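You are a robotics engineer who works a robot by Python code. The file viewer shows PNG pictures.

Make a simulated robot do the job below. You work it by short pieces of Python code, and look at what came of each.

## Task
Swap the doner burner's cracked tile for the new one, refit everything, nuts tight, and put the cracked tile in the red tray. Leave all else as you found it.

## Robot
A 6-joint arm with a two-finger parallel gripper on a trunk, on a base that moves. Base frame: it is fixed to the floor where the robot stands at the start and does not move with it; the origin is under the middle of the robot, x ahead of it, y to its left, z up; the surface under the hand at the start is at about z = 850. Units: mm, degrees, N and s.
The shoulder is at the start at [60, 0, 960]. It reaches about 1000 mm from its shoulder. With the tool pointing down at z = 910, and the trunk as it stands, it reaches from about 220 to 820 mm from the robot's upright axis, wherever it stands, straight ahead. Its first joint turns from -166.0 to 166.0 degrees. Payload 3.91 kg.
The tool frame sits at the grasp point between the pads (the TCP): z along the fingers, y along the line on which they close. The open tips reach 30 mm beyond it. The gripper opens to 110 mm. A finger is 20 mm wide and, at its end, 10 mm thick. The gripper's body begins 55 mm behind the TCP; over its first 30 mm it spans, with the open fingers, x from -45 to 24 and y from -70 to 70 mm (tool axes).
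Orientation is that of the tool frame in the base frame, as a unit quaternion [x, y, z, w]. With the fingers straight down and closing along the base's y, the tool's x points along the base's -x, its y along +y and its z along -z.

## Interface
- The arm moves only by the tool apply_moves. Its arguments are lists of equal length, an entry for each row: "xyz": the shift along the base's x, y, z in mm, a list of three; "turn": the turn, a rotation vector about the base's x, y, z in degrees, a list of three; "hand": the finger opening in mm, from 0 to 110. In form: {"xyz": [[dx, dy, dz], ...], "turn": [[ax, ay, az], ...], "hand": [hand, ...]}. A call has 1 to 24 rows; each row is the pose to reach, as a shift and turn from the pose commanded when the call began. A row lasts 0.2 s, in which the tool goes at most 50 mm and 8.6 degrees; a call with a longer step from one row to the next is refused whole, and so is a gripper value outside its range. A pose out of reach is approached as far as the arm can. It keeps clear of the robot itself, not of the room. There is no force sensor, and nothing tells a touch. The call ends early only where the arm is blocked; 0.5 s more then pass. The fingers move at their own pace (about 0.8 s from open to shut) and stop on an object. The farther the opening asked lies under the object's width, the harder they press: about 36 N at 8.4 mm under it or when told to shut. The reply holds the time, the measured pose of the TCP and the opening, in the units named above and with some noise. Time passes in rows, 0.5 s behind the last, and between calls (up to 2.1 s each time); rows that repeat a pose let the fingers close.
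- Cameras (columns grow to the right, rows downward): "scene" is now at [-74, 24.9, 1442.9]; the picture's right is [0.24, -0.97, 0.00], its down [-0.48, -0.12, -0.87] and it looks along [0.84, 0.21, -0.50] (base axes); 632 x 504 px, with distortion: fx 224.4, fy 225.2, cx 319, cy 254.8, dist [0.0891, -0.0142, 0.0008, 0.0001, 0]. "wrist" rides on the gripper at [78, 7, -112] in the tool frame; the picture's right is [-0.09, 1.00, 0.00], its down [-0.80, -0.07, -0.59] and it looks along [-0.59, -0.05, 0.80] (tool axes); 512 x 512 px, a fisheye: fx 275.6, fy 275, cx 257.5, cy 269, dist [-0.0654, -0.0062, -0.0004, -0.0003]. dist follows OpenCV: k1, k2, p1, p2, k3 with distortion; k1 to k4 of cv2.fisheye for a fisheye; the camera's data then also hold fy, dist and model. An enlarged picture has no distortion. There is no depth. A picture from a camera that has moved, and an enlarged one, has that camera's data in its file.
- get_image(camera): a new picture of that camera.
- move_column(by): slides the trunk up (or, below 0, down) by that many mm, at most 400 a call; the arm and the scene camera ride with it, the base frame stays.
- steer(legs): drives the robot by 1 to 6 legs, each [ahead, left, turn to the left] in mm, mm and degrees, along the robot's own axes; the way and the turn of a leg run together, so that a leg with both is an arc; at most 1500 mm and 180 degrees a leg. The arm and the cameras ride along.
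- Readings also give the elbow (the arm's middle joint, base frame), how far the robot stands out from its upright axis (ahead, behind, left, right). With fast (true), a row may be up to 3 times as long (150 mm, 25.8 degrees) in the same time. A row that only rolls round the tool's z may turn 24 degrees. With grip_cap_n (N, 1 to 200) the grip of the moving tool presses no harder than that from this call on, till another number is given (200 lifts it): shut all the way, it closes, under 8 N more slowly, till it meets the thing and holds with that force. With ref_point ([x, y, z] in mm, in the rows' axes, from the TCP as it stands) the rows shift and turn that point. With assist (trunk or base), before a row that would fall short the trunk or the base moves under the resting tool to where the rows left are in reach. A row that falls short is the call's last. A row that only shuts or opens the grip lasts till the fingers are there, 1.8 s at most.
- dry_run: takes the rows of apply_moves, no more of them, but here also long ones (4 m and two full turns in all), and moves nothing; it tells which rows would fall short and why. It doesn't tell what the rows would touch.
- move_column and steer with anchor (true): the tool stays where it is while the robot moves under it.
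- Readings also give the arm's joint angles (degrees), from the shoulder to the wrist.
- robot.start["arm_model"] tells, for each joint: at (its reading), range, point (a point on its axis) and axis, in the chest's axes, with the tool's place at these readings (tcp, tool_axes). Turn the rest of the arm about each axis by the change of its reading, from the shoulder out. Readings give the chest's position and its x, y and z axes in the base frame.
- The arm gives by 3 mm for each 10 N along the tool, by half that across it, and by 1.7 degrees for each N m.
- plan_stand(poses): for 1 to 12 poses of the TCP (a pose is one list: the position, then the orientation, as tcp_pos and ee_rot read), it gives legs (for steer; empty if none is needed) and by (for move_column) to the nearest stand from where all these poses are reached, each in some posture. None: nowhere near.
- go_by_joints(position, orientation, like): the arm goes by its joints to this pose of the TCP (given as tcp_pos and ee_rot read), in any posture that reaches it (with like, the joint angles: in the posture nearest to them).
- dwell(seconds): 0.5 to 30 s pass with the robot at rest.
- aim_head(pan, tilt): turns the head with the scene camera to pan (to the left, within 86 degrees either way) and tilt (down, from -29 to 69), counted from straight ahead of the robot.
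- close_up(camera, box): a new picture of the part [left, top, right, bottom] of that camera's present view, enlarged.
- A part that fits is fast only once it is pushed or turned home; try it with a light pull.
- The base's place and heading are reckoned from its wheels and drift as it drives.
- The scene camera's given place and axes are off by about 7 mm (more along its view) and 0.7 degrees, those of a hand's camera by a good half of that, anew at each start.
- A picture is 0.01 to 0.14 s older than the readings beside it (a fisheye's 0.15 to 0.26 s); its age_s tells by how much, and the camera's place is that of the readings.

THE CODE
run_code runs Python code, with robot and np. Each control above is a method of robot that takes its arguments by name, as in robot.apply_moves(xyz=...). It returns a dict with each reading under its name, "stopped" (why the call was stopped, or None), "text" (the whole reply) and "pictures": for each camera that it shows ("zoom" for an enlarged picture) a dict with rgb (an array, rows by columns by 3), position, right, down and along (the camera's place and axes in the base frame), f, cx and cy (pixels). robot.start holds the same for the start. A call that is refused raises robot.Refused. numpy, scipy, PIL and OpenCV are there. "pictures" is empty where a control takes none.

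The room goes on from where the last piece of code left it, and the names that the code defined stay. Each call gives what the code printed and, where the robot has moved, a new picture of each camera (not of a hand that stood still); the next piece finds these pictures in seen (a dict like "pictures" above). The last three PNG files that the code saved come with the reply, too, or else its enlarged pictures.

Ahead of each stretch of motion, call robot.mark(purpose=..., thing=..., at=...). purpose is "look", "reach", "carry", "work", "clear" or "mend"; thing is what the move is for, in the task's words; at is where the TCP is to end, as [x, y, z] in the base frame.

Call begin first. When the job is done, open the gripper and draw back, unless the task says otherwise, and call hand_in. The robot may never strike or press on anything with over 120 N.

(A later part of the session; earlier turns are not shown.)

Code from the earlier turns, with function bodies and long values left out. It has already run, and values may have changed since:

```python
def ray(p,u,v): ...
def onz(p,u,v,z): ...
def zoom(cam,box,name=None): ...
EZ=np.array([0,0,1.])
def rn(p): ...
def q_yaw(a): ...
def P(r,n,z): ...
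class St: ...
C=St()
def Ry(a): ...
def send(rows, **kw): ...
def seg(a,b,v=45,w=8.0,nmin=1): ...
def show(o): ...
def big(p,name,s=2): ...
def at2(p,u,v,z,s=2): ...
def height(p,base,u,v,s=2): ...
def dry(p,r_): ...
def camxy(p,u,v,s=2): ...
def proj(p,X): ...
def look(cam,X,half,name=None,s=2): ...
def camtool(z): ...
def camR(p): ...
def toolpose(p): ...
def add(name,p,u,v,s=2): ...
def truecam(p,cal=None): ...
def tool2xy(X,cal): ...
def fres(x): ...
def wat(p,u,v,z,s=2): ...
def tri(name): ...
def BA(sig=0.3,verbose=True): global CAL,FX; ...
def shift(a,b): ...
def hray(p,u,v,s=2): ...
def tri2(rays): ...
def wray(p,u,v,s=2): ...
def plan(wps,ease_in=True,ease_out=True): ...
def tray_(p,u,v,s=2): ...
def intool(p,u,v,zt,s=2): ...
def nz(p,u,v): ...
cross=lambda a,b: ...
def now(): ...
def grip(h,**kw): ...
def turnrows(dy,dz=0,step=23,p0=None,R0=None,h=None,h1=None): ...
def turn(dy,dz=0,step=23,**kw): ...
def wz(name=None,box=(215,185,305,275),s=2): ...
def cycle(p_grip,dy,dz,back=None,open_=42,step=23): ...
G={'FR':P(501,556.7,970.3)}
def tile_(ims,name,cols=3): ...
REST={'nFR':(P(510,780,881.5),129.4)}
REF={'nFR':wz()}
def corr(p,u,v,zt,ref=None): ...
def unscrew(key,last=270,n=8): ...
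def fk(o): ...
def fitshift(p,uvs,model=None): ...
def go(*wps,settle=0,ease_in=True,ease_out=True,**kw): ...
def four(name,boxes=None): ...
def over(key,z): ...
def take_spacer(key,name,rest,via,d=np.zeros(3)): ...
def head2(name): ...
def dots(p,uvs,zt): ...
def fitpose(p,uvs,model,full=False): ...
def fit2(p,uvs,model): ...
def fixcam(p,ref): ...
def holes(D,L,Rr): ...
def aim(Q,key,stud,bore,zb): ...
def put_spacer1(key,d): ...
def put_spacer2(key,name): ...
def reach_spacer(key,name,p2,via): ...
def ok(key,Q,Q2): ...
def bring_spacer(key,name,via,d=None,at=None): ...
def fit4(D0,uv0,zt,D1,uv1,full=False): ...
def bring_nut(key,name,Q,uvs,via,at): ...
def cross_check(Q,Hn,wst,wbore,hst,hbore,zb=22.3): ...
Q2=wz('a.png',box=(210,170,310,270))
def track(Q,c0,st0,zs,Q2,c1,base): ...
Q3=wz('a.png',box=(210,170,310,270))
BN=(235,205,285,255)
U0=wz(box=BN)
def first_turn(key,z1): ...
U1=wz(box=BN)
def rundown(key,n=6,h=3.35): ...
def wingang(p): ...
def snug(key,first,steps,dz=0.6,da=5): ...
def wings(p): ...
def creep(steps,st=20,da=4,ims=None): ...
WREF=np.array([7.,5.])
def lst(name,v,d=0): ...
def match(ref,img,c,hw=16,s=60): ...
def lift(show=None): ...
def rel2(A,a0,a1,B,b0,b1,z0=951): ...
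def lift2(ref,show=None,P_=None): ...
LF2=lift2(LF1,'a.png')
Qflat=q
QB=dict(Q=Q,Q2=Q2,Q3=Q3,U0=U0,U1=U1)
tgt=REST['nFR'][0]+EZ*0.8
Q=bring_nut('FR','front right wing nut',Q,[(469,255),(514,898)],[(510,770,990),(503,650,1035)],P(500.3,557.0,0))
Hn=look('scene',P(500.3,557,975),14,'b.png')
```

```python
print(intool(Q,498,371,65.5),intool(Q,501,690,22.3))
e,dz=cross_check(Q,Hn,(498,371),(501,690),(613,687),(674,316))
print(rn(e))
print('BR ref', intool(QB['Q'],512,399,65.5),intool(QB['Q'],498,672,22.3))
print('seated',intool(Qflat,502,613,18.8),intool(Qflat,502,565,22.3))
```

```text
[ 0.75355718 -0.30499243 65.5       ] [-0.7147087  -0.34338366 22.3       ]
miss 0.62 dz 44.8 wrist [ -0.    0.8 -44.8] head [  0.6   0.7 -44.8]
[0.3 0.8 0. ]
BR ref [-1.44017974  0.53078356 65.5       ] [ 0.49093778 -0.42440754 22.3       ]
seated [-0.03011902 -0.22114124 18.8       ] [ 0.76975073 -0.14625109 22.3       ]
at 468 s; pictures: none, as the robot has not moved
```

```python
p1=C.p+e;p1[2]=986
go(dict(p=p1+EZ*6,v=18),dict(p=p1,v=6),settle=2)
Q2=wz('a.png',box=(210,170,310,270));Hn2=look('scene',P(500.3,557,955),14,'b.png')
```

```text
t 470.1 cmd [500.6 557.8 986. ] yaw -140.6 fk-cmd [-0.8 -1.7  0.2] tcp-cmd [-2.  -0.1  0.2] rot [-0.1 -0.1 -0.2] w 13.6 j7 -144.0 cz 960.0
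at 470 s; pictures: scene, wrist, a.png, b.png
```

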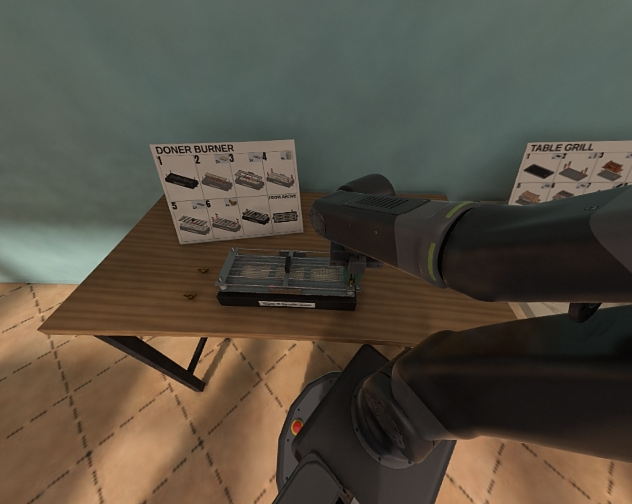

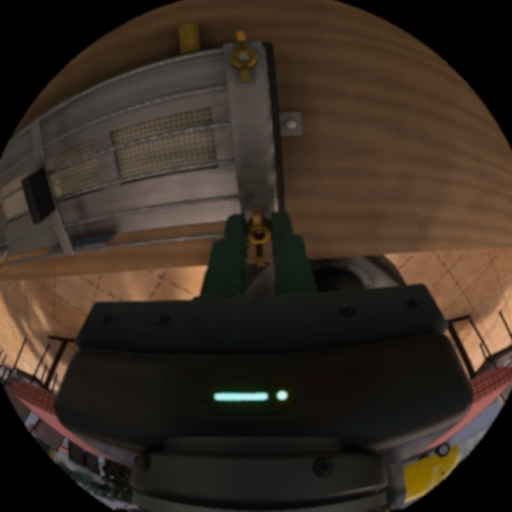

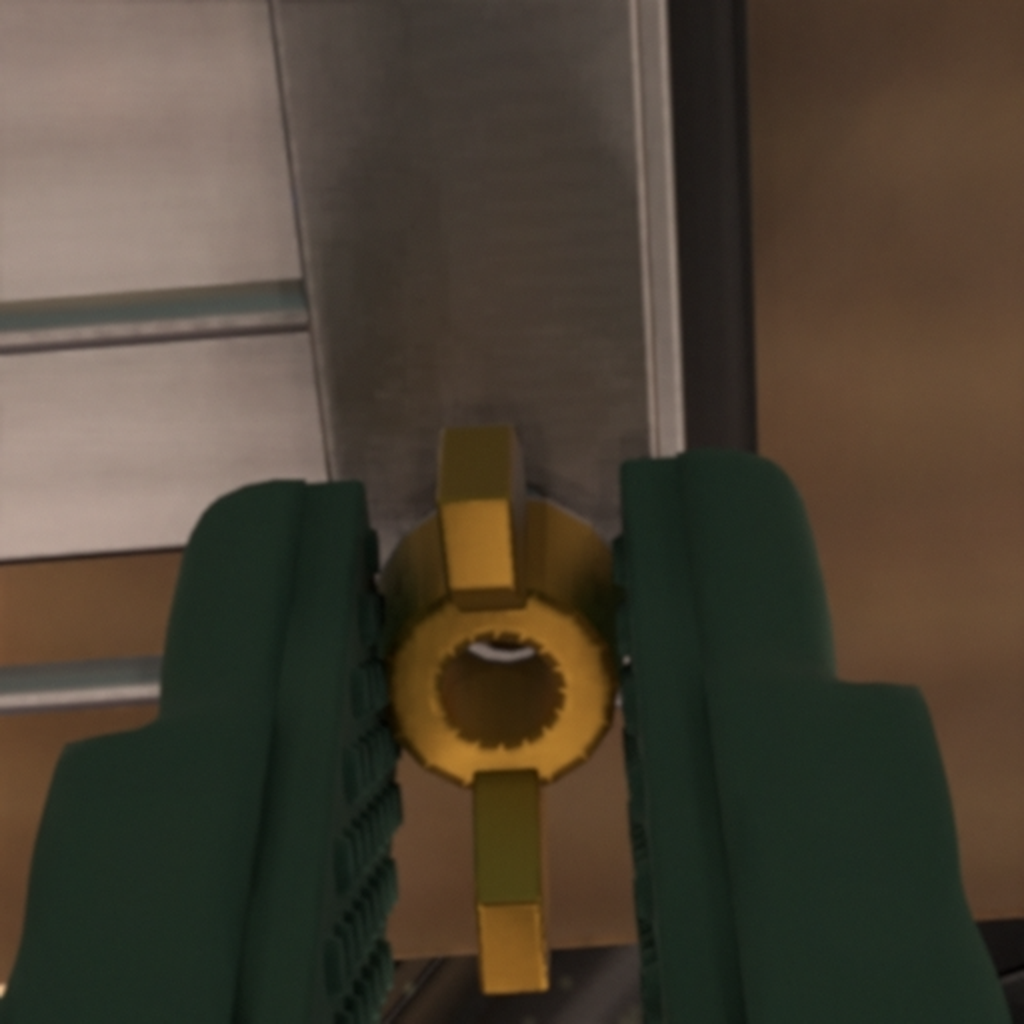

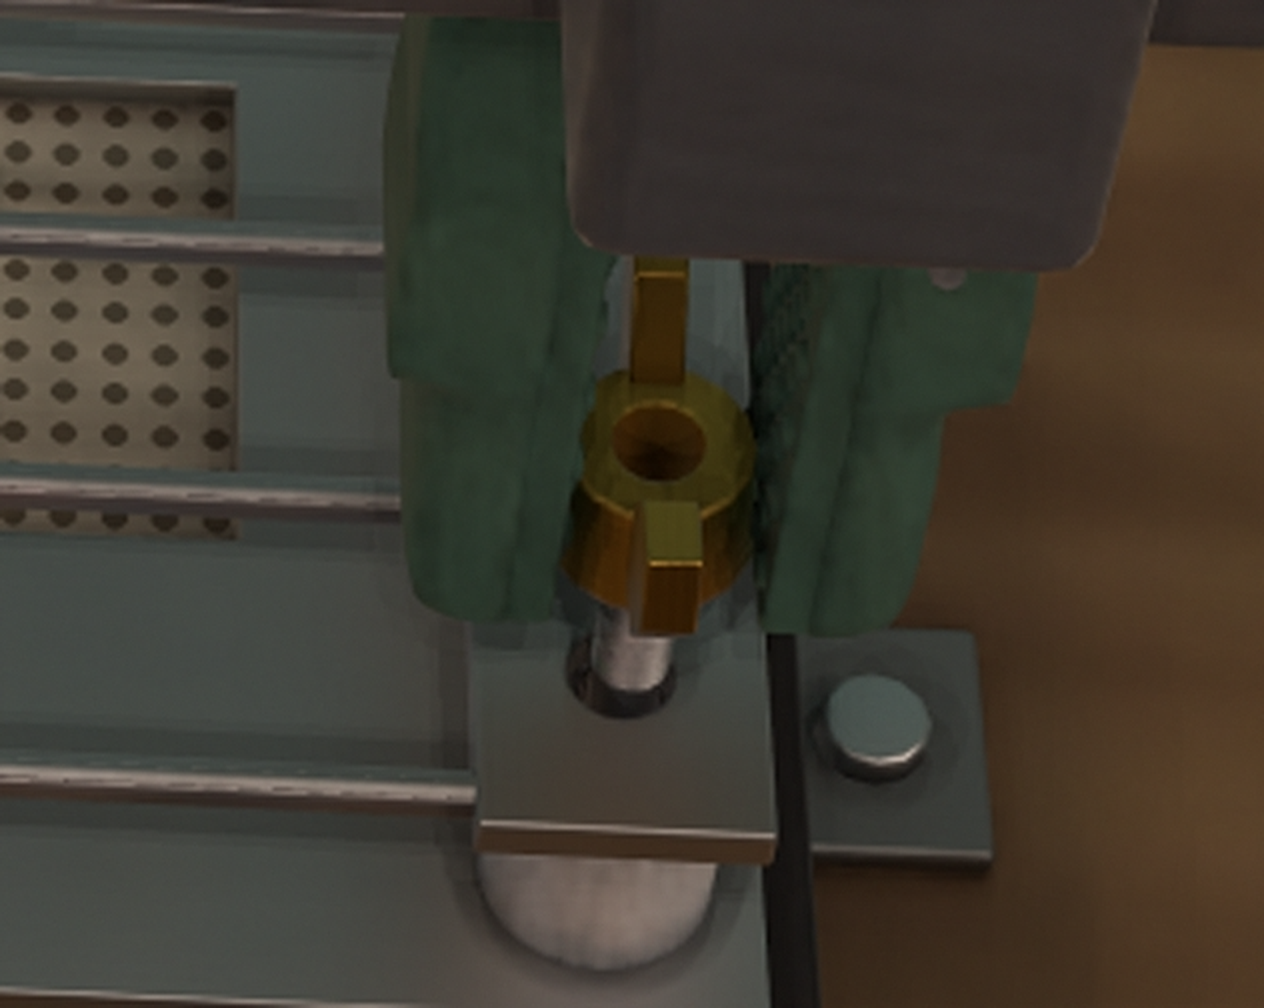

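```python
d,gap=track(Q,[(320,79),(327,126)],(498,371),67.1,Q2,[(303,279),(310,329)],np.array([-0.71,-0.34,31.8]))
print('head',rn(at2(Hn2,648.5,549.5,953)-at2(Hn2,659,441,953+9.5+gap)))
```

```text
shift [ -2.59   0.26 -32.35] fk dz -32.5 stud [-2.51 -0.09 34.75] gap 3.0 move [ 0.2 -1.8  0. ] [-0.6 -0.7  0.6  0.7  0.2]
head [  0.5  -0.7 -12.5]
at 470 s; pictures: none, as the robot has not moved
```

```python
p1=C.p+P(0.3,-1.2,0)
go(dict(p=p1-EZ*1.5,v=2),dict(p=p1-EZ*6.5,v=3),settle=1)
Q3=wz('a.png',box=(210,170,310,270));Hn3=look('scene',P(500.3,557,955),14,'b.png')
```

```text
t 471.6 cmd [500.9 556.6 979.5] yaw -140.6 fk-cmd [-0.6 -1.8 -0.1] tcp-cmd [-1.1  0.1 -0.2] rot [-0.1 -0.1 -0.4] w 13.6 j7 -143.9 cz 960.0
at 472 s; pictures: scene, wrist, a.png, b.png
```

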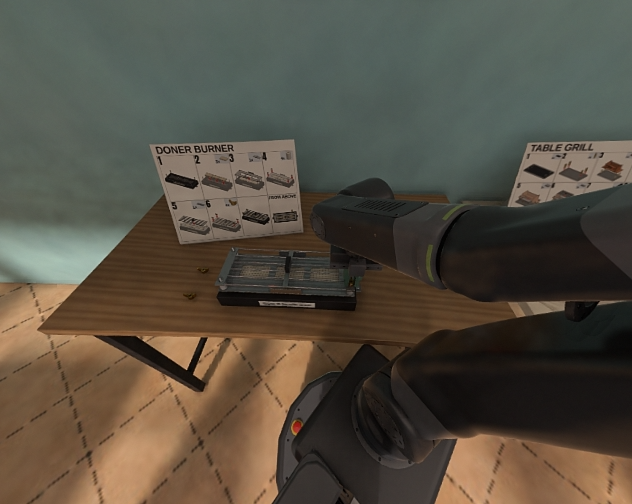

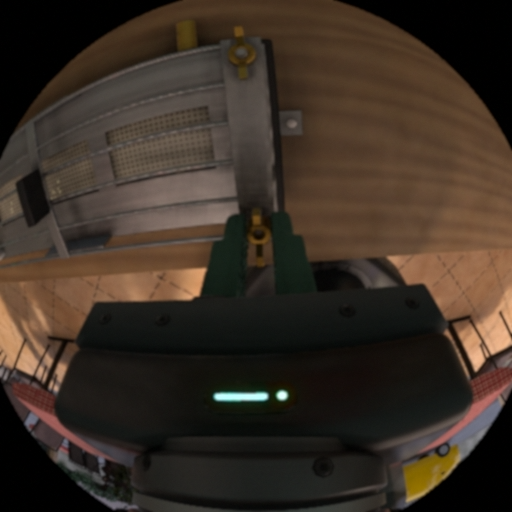

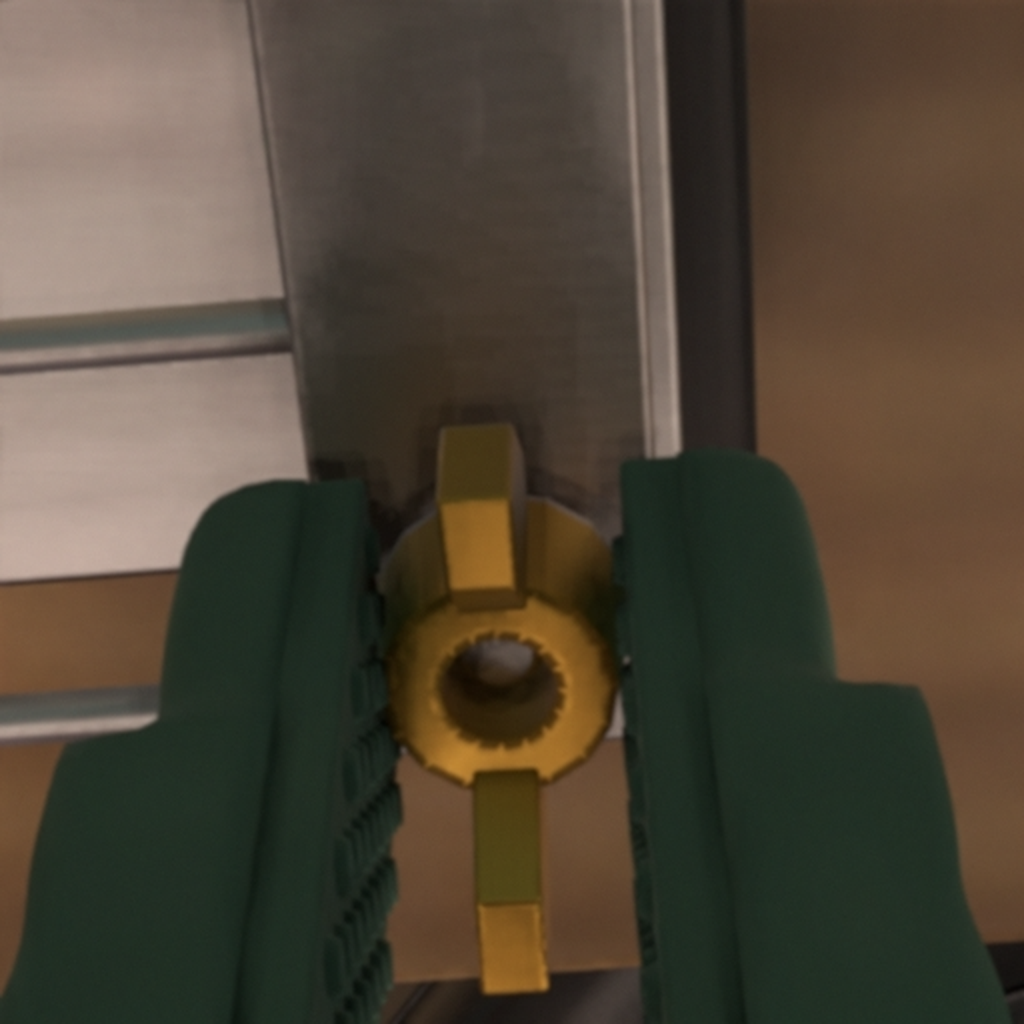

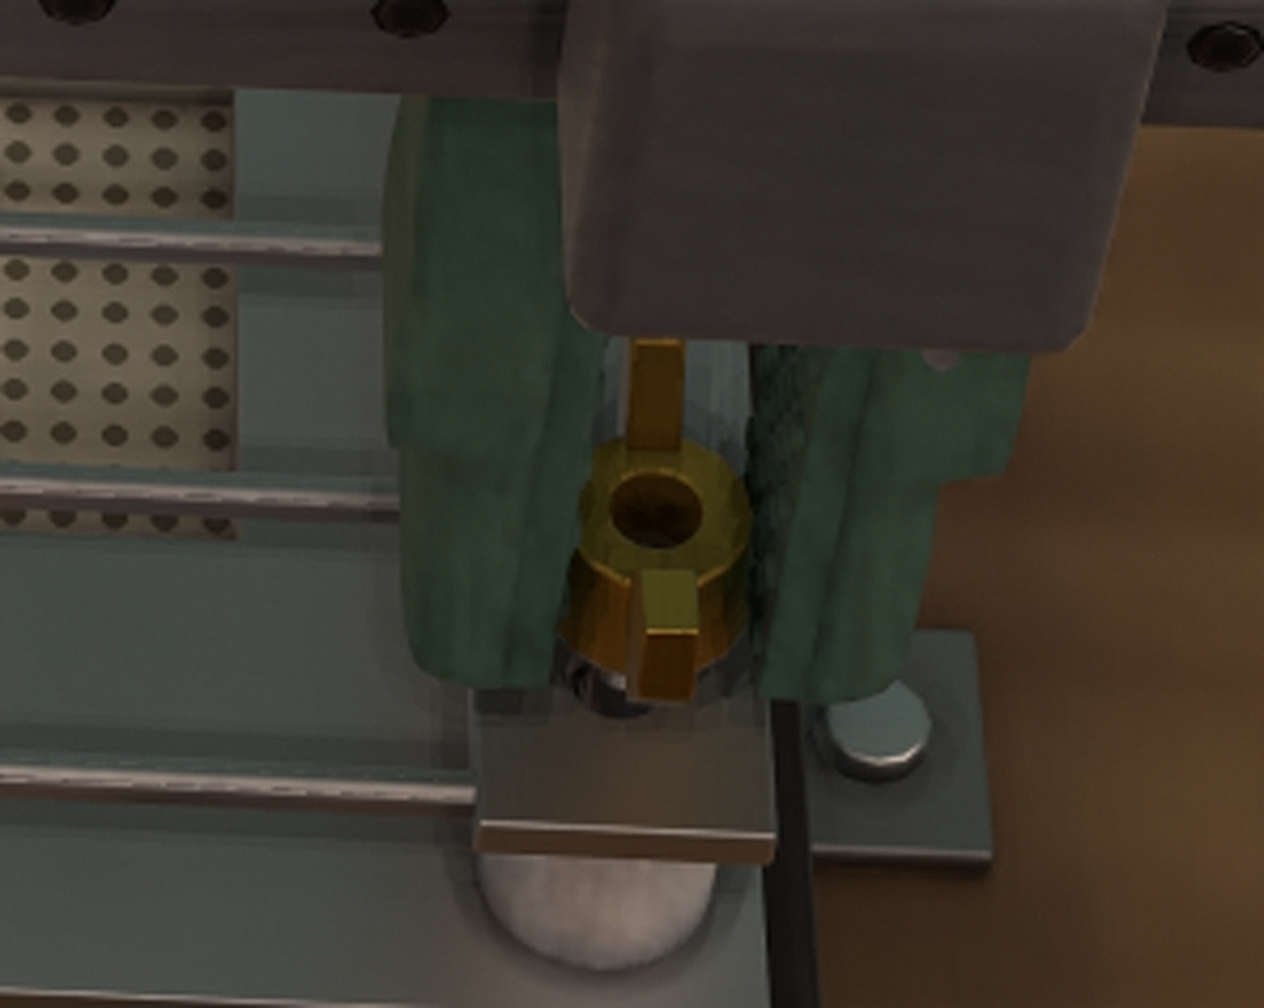

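```python
def first_turn2(key,z1,db):
    db=np.array([db[0],db[1],0.]);g=G[key].copy();p0=C.p+C.R.apply(db);rows=turnrows(-270,0,22);n=len(rows)
    rows=[(np.r_[(p0+(g-p0)*min(1,(i+1)/5))[:2],p0[2]+(z1-p0[2])*(i+1)/n]-r_.apply(db),r_,h) for i,(_,r_,h) in enumerate(rows)]
    send(rows+[rows[-1]],fast=True);now()
p1=C.p.copy();p1[2]=972.5
go(dict(p=p1,v=4),settle=1)
U0=wz(box=(225,200,295,270))
robot.mark(purpose='work',thing='front right wing nut',at=[float(x) for x in G['FR']])
first_turn2('FR',971.8,(-1.1,0))
U1=wz(box=(225,200,295,270))
tile_([U0['rgb'],U1['rgb'],QB['U0']['rgb'],QB['U1']['rgb']],'a.png',2)
```

```text
t 472.9 cmd [500.9 556.6 972.5] yaw -140.6 fk-cmd [-0.5 -1.8  1.5] tcp-cmd [-2.5  0.9  0.4] rot [ 0.  -0.1 -0.4] w 13.5 j7 -144.0 cz 960.0 
t 476.2 cmd [499.9 556.7 971.8] yaw -50.6 fk-cmd [-0.1 -1.8  1.1] tcp-cmd [-0.8 -0.2  1.1] rot [-0.2 -0.1  0. ] w 13.5 j7 125.8 cz 960.0
at 476 s; pictures: scene, wrist, a.png
```

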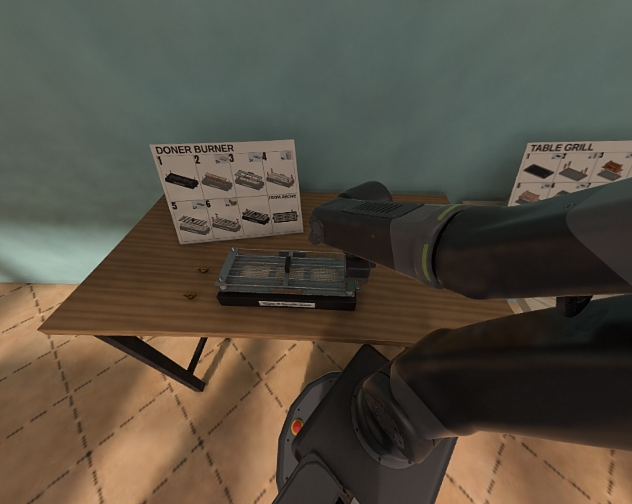

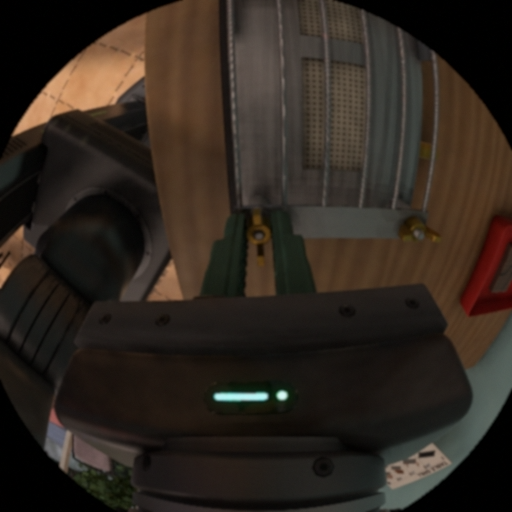

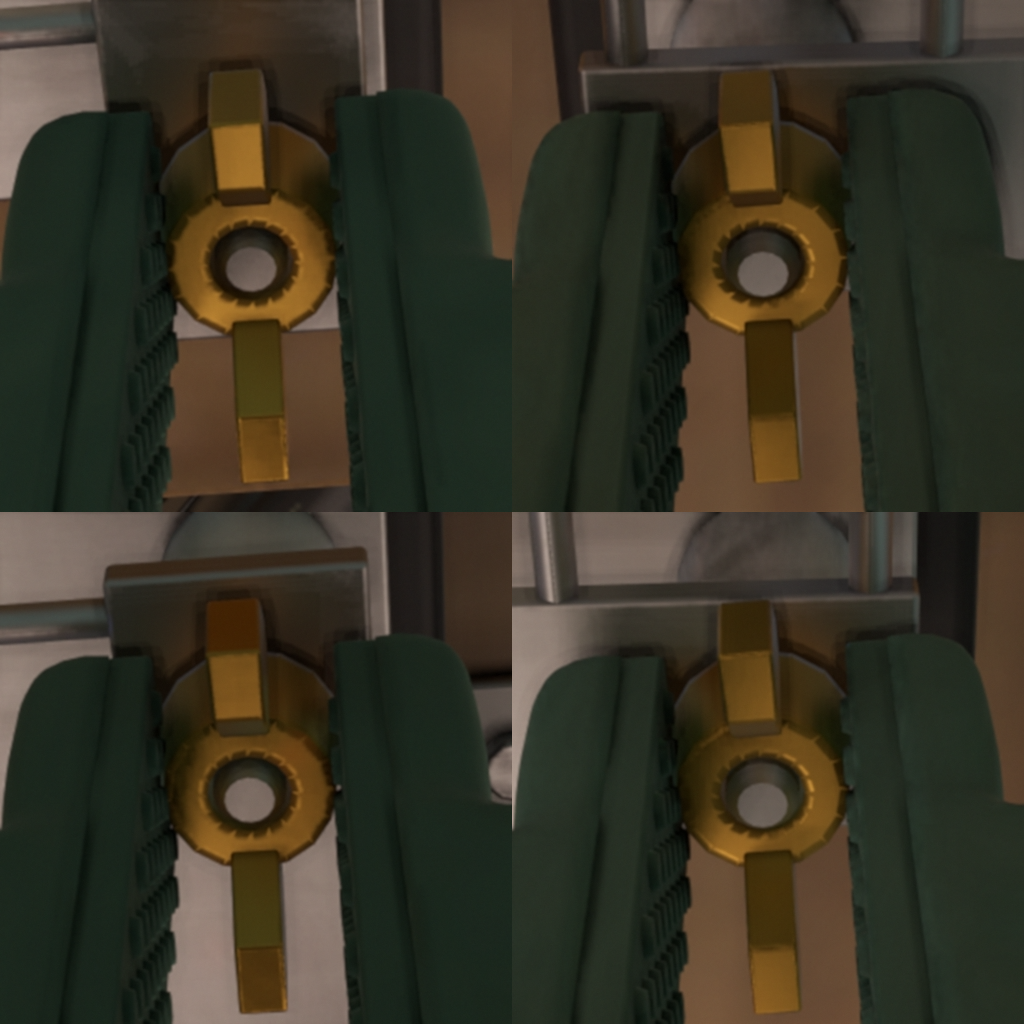

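```python
def rundown2(key,n=6,h=3.5):
    ims=[]
    for i in range(n):
        cycle(G[key]+EZ*(h-0.3),-180,-0.6);h-=0.5
        q=wz(box=BN);ims.append(q['rgb']);a=wings(q);print('  wings',a)
        if np.nanmin(a-WREF)>6 or C.last['stopped'] or C.last['width']>14.5: print('slip');break
    tile_(ims,'a.png',3)
rundown2('FR')
q=wz('b.png')
```

```text
t 481.9 cmd [501.  556.7 972.9] yaw -50.6 fk-cmd [-1.2 -1.7 -0. ] tcp-cmd [-2.4 -0.1  0. ] rot [ 0.   0.4 -0.4] w 13.5 j7 125.6 cz 960.0 
  wings [5.9 3.5]
t 487.5 cmd [501.  556.7 972.4] yaw -50.6 fk-cmd [-0.9 -1.8  0.5] tcp-cmd [-2.  -0.3  0.1] rot [ 0.3  0.  -0.2] w 13.5 j7 125.7 cz 960.0 
  wings [5.6 3.5]
t 493.3 cmd [501.  556.7 971.9] yaw -50.6 fk-cmd [-0.6 -2.  -0.2] tcp-cmd [-1.1 -1.8 -0.8] rot [ 0.1 -0.  -0.2] w 13.6 j7 125.8 cz 960.0 
  wings [5.6 3.5]
t 498.9 cmd [501.  556.7 971.4] yaw -50.6 fk-cmd [-1.1 -1.7 -0.1] tcp-cmd [-2.8 -0.6 -1.5] rot [ 0.1  0.2 -0.2] w 13.6 j7 125.4 cz 959.9 
  wings [5.9 3.5]
t 504.7 cmd [501.  556.7 970.9] yaw -50.6 fk-cmd [-0.6 -2.1  0. ] tcp-cmd [-2.4 -0.7 -0.8] rot [ 0.3  0.1 -0.3] w 13.5 j7 125.7 cz 960.0 
  wings [5.9 3.8]
t 510.3 cmd [501.  556.7 970.4] yaw -50.6 fk-cmd [-1.7 -1.8  0.2] tcp-cmd [-4.1 -0.8  0.4] rot [-0.   0.3 -0.3] w 13.5 j7 125.9 cz 960.0 
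  wings [6.3 3.5]
at 510 s; pictures: scene, wrist, a.png, b.png
```

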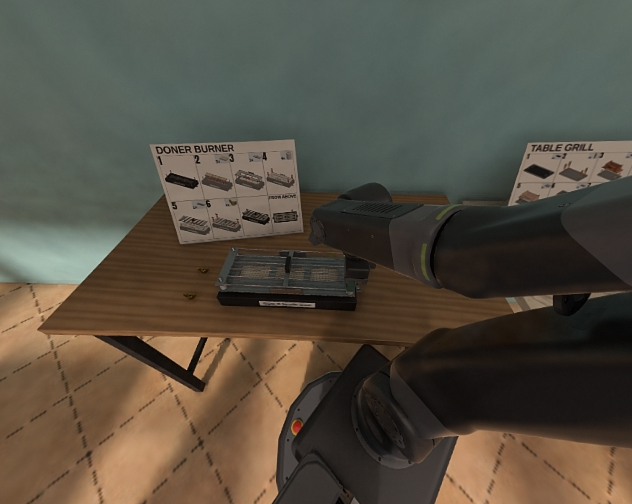

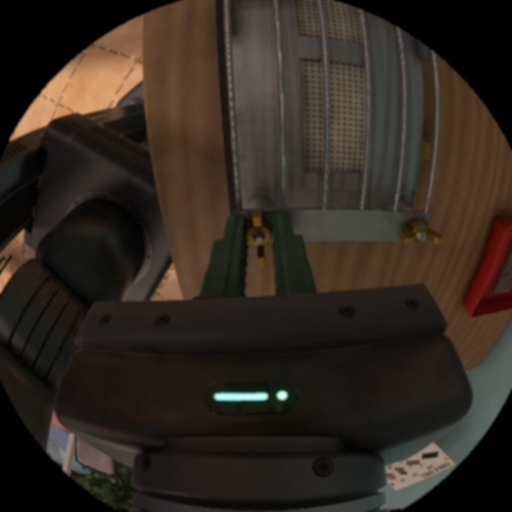

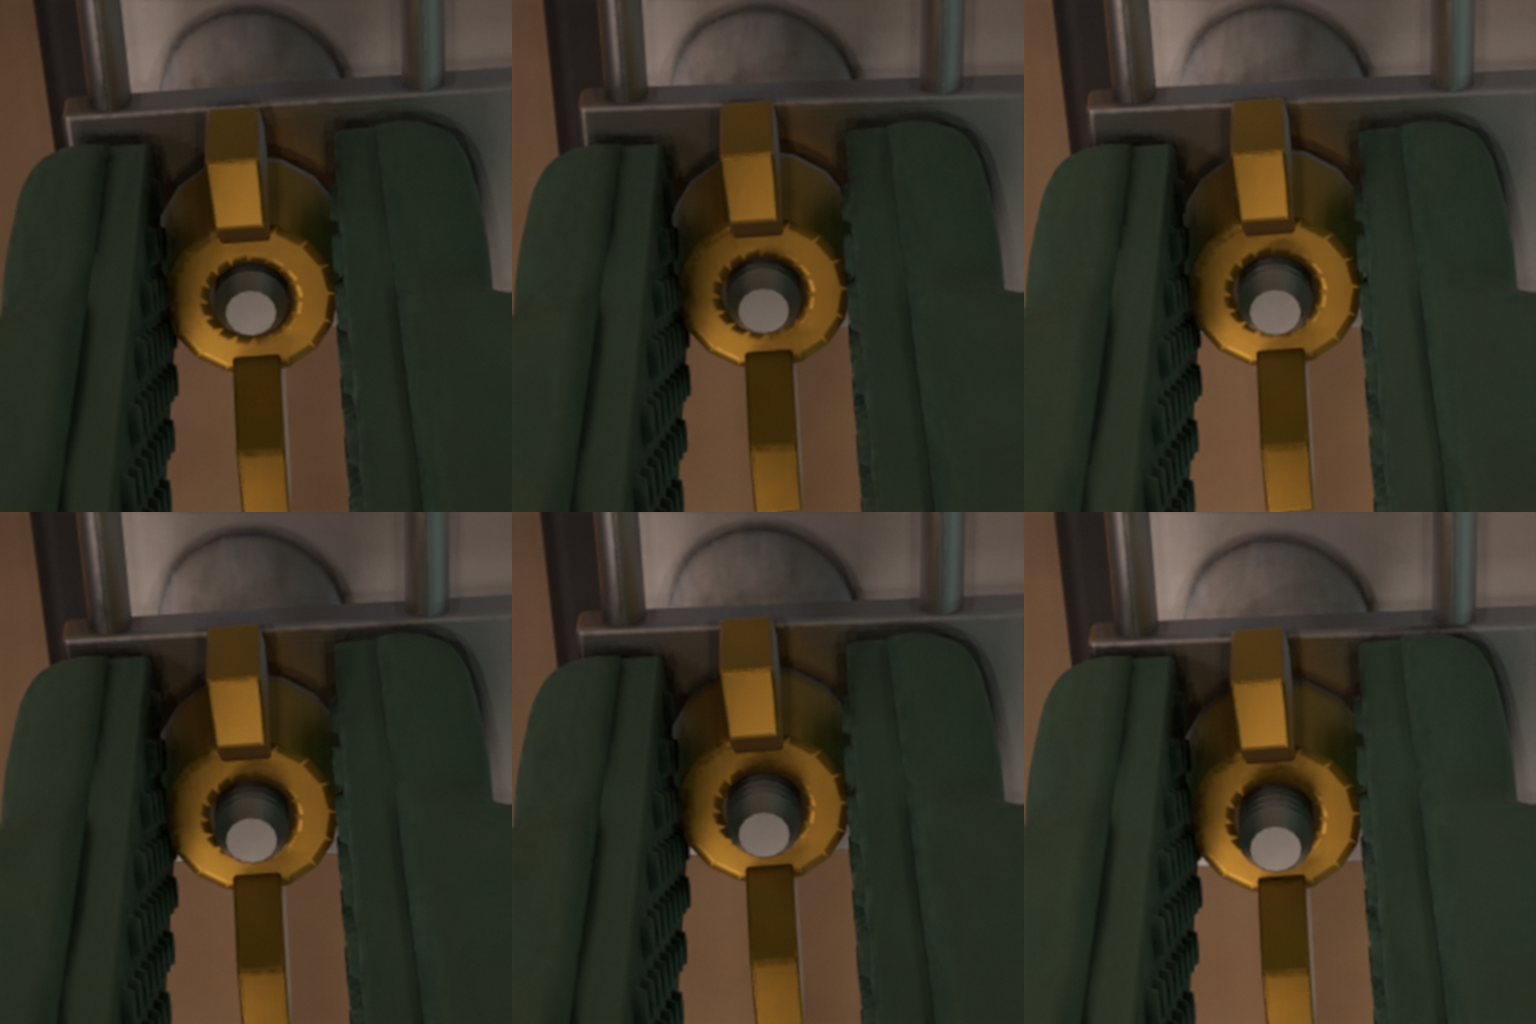

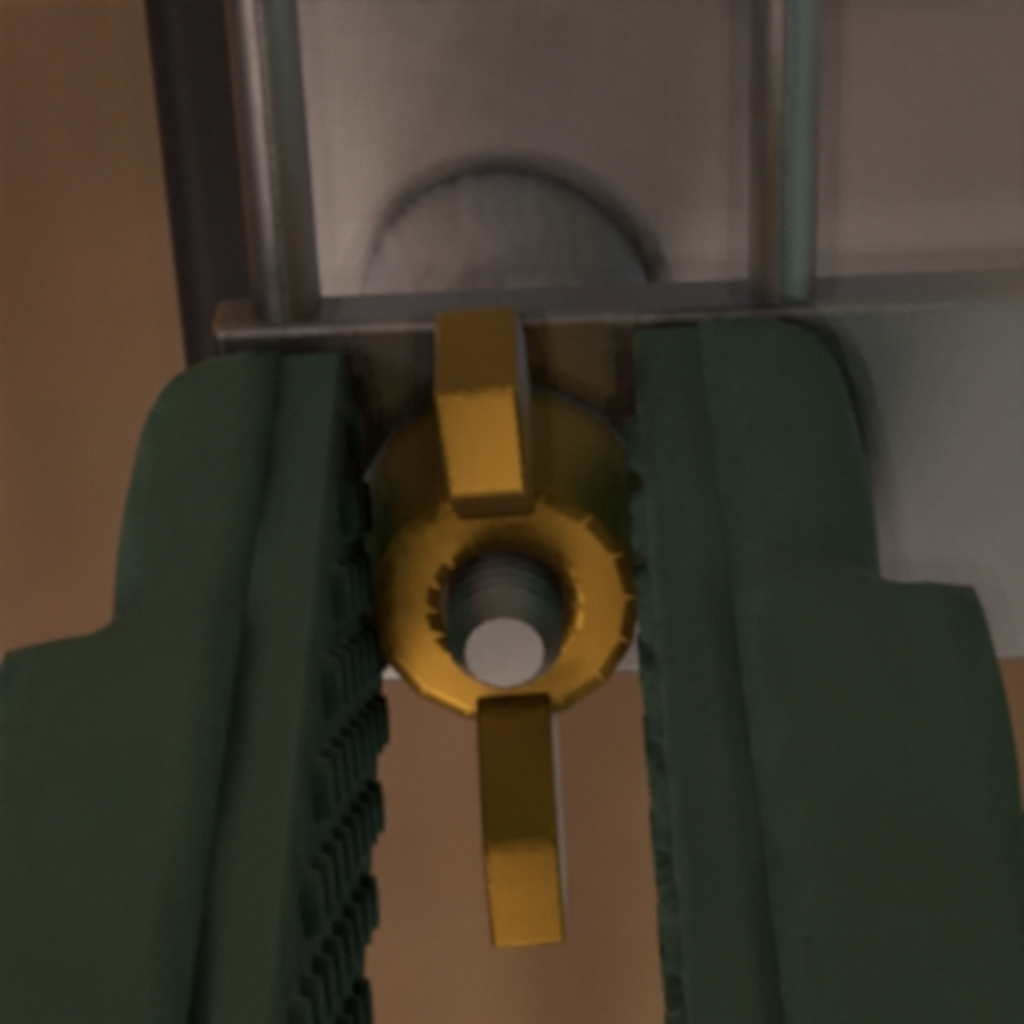

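```python
def corner(k): 
    r_,n_=dict(FL=(170.2,557.5),FR=(501,557.5),BL=(170.2,661.5),BR=(501,661.5))[k];return look('scene',P(r_,n_,930),14)
def shift(ref,p,pts,base='body'):
    d={f:match(ref['rgb'],p['rgb'],c,10,25) for f,c in pts.items()}
    print({f:tuple(round(float(x),1) for x in v[0]-d[base][0]) for f,v in d.items() if f!=base},[v[1] for v in d.values()])
PFL=dict(frame=(257,381),guard=(202,284),guard2=(345,290),body=(238,490))
A0=corner('FL');shift(LF2['FL'],A0,PFL);BL0=corner('BL')
cycle(G['FR']+EZ*0.5,-90,-0.3,back=180)
A1=corner('FL');shift(LF2['FL'],A1,PFL);BL1=corner('BL')
q=wz('b.png');tile_([A0['rgb'],A1['rgb'],BL0['rgb'],BL1['rgb']],'a.png',2)
```

```text
{'frame': (1.2, 2.2), 'guard': (1.2, 2.3), 'guard2': (1.0, 2.4)} [0.96, 0.95, 0.97, 0.99]
t 515.1 cmd [501.  556.7 970.5] yaw 39.4 fk-cmd [-0.6 -2.6 -0.3] tcp-cmd [-2.1 -2.3 -0.2] rot [-0.   0.1 -0.2] w 13.5 j7 35.9 cz 960.0 
{'frame': (0.2, 11.4), 'guard': (0.2, 12.1), 'guard2': (0.6, 12.2)} [0.96, 0.99, 0.95, 0.85]
at 515 s; pictures: scene, wrist, b.png, a.png
```

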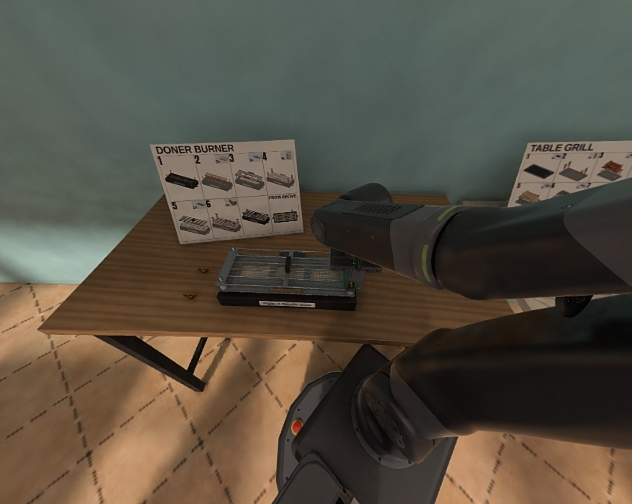

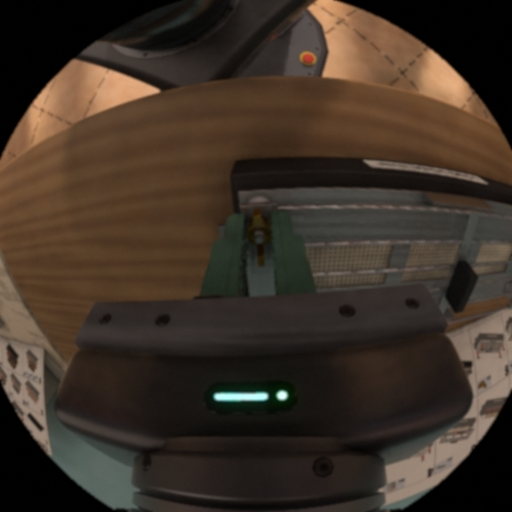

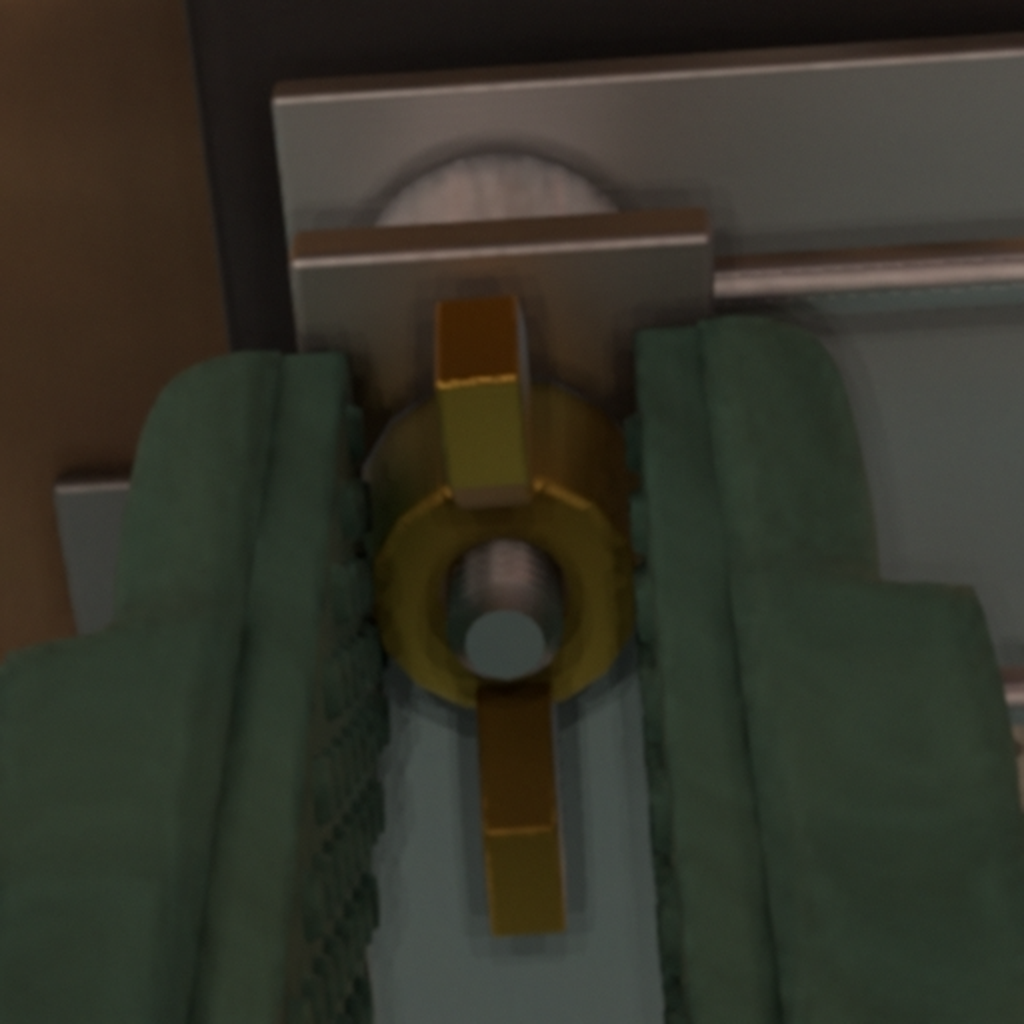

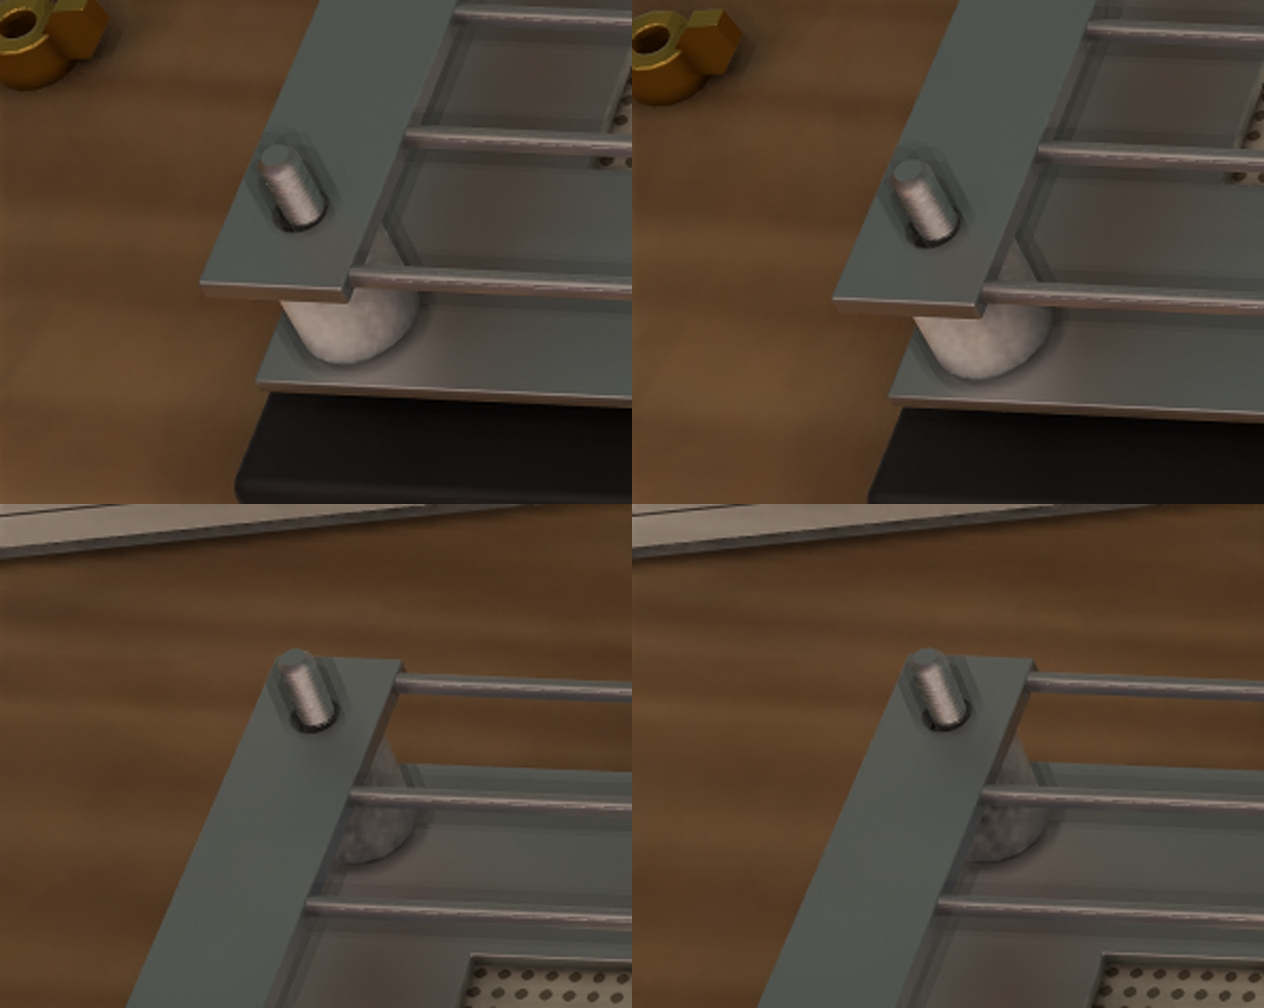

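```python
robot.mark(purpose='clear',thing='front right wing nut',at=[float(x) for x in C.p+EZ*35])
send([(C.p,C.R,42)])
tgt=REST['nBL'][0]+EZ*0.3;print(rn(tgt),REST['nBL'][1])
robot.mark(purpose='reach',thing='back left wing nut',at=[float(x) for x in tgt])
go(dict(p=C.p+EZ*32,v=28),dict(p=P(440,572,1018),R=Ry(52),w=15),dict(p=P(120,642,1015),R=Ry(120),w=15,v=60),dict(p=P(64,650,975),R=Ry(129.4),w=15),dict(p=P(60,650,915),v=35),dict(p=tgt,v=20),fast=True,settle=1)
Q=wz('a.png')
```

```text
[ 60.  650.  881.8] 129.4
t 520.1 cmd [ 60.  650.  881.8] yaw 129.4 fk-cmd [ 0.9 -2.5  1.5] tcp-cmd [ 0.1  0.7 -1. ] rot [-0.2 -0.2 -0.1] w 42.4 j7 -25.5 cz 960.0
at 520 s; pictures: scene, wrist, a.png
```

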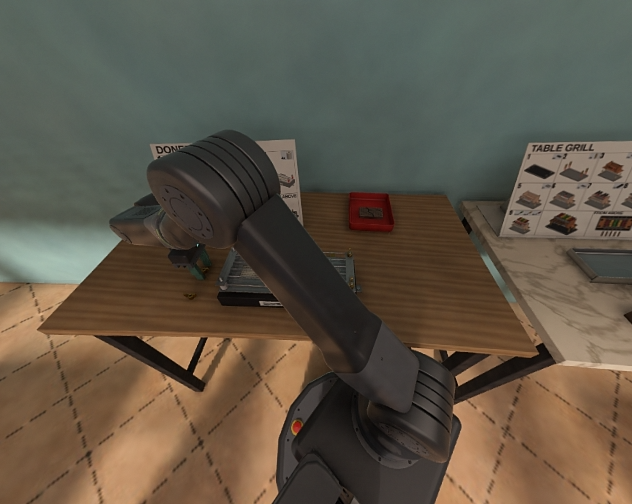

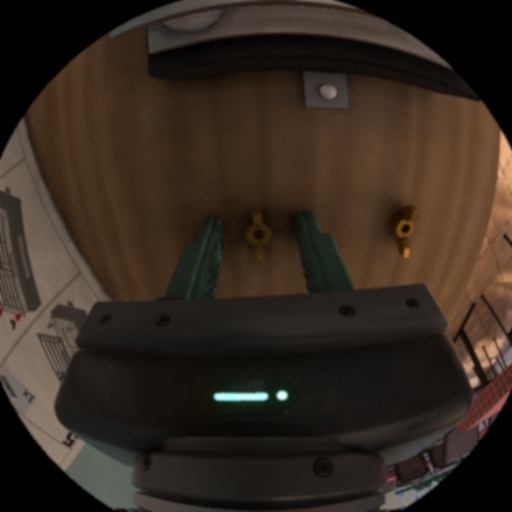

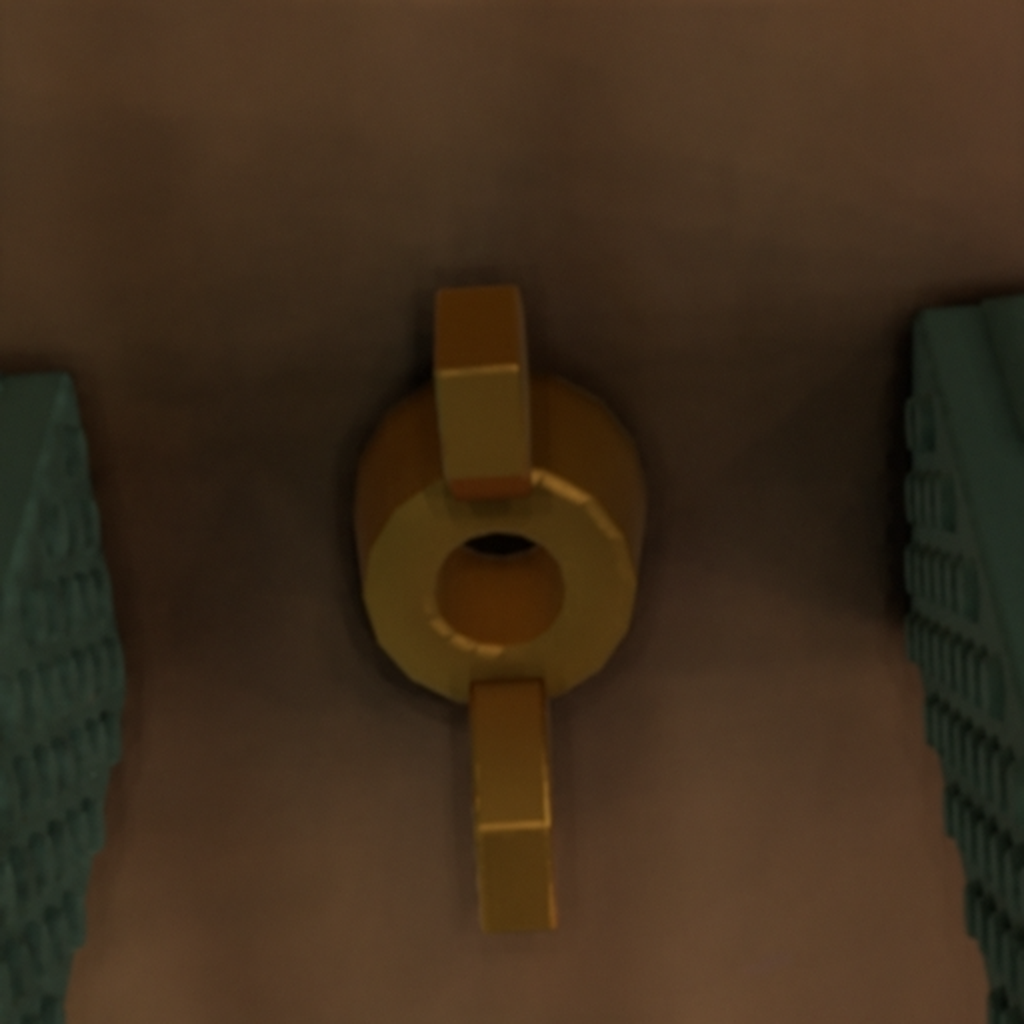

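```python
Q=bring_nut('BL','back left wing nut',Q,[(477,288),(519,930)],[(68,652,985),(128,658,1028)],P(169.9,660.8,0))
Hn=look('scene',P(170,661,975),14,'b.png')
```

```text
tool shift [ 0.1  -0.16 -0.9 ] world [0.1 0.2 0.9] res [-2.7  0.2  2.9 -0.2]
t 521.3 cmd [ 60.1 650.2 882.6] yaw 129.4 fk-cmd [ 1.6 -2.7  0.9] tcp-cmd [-0.8 -1.1 -0.5] rot [-0.4 -0.2 -0.1] w 13.4 j7 -25.5 cz 960.0 
t 524.2 cmd [ 169.9  660.8 1018. ] yaw -140.6 fk-cmd [ 1.2 -2.9  0.4] tcp-cmd [-1.1 -0.7 -0.4] rot [-0.1 -0.  -0.2] w 13.4 j7 -121.8 cz 960.0
at 524 s; pictures: scene, wrist, a.png, b.png
```

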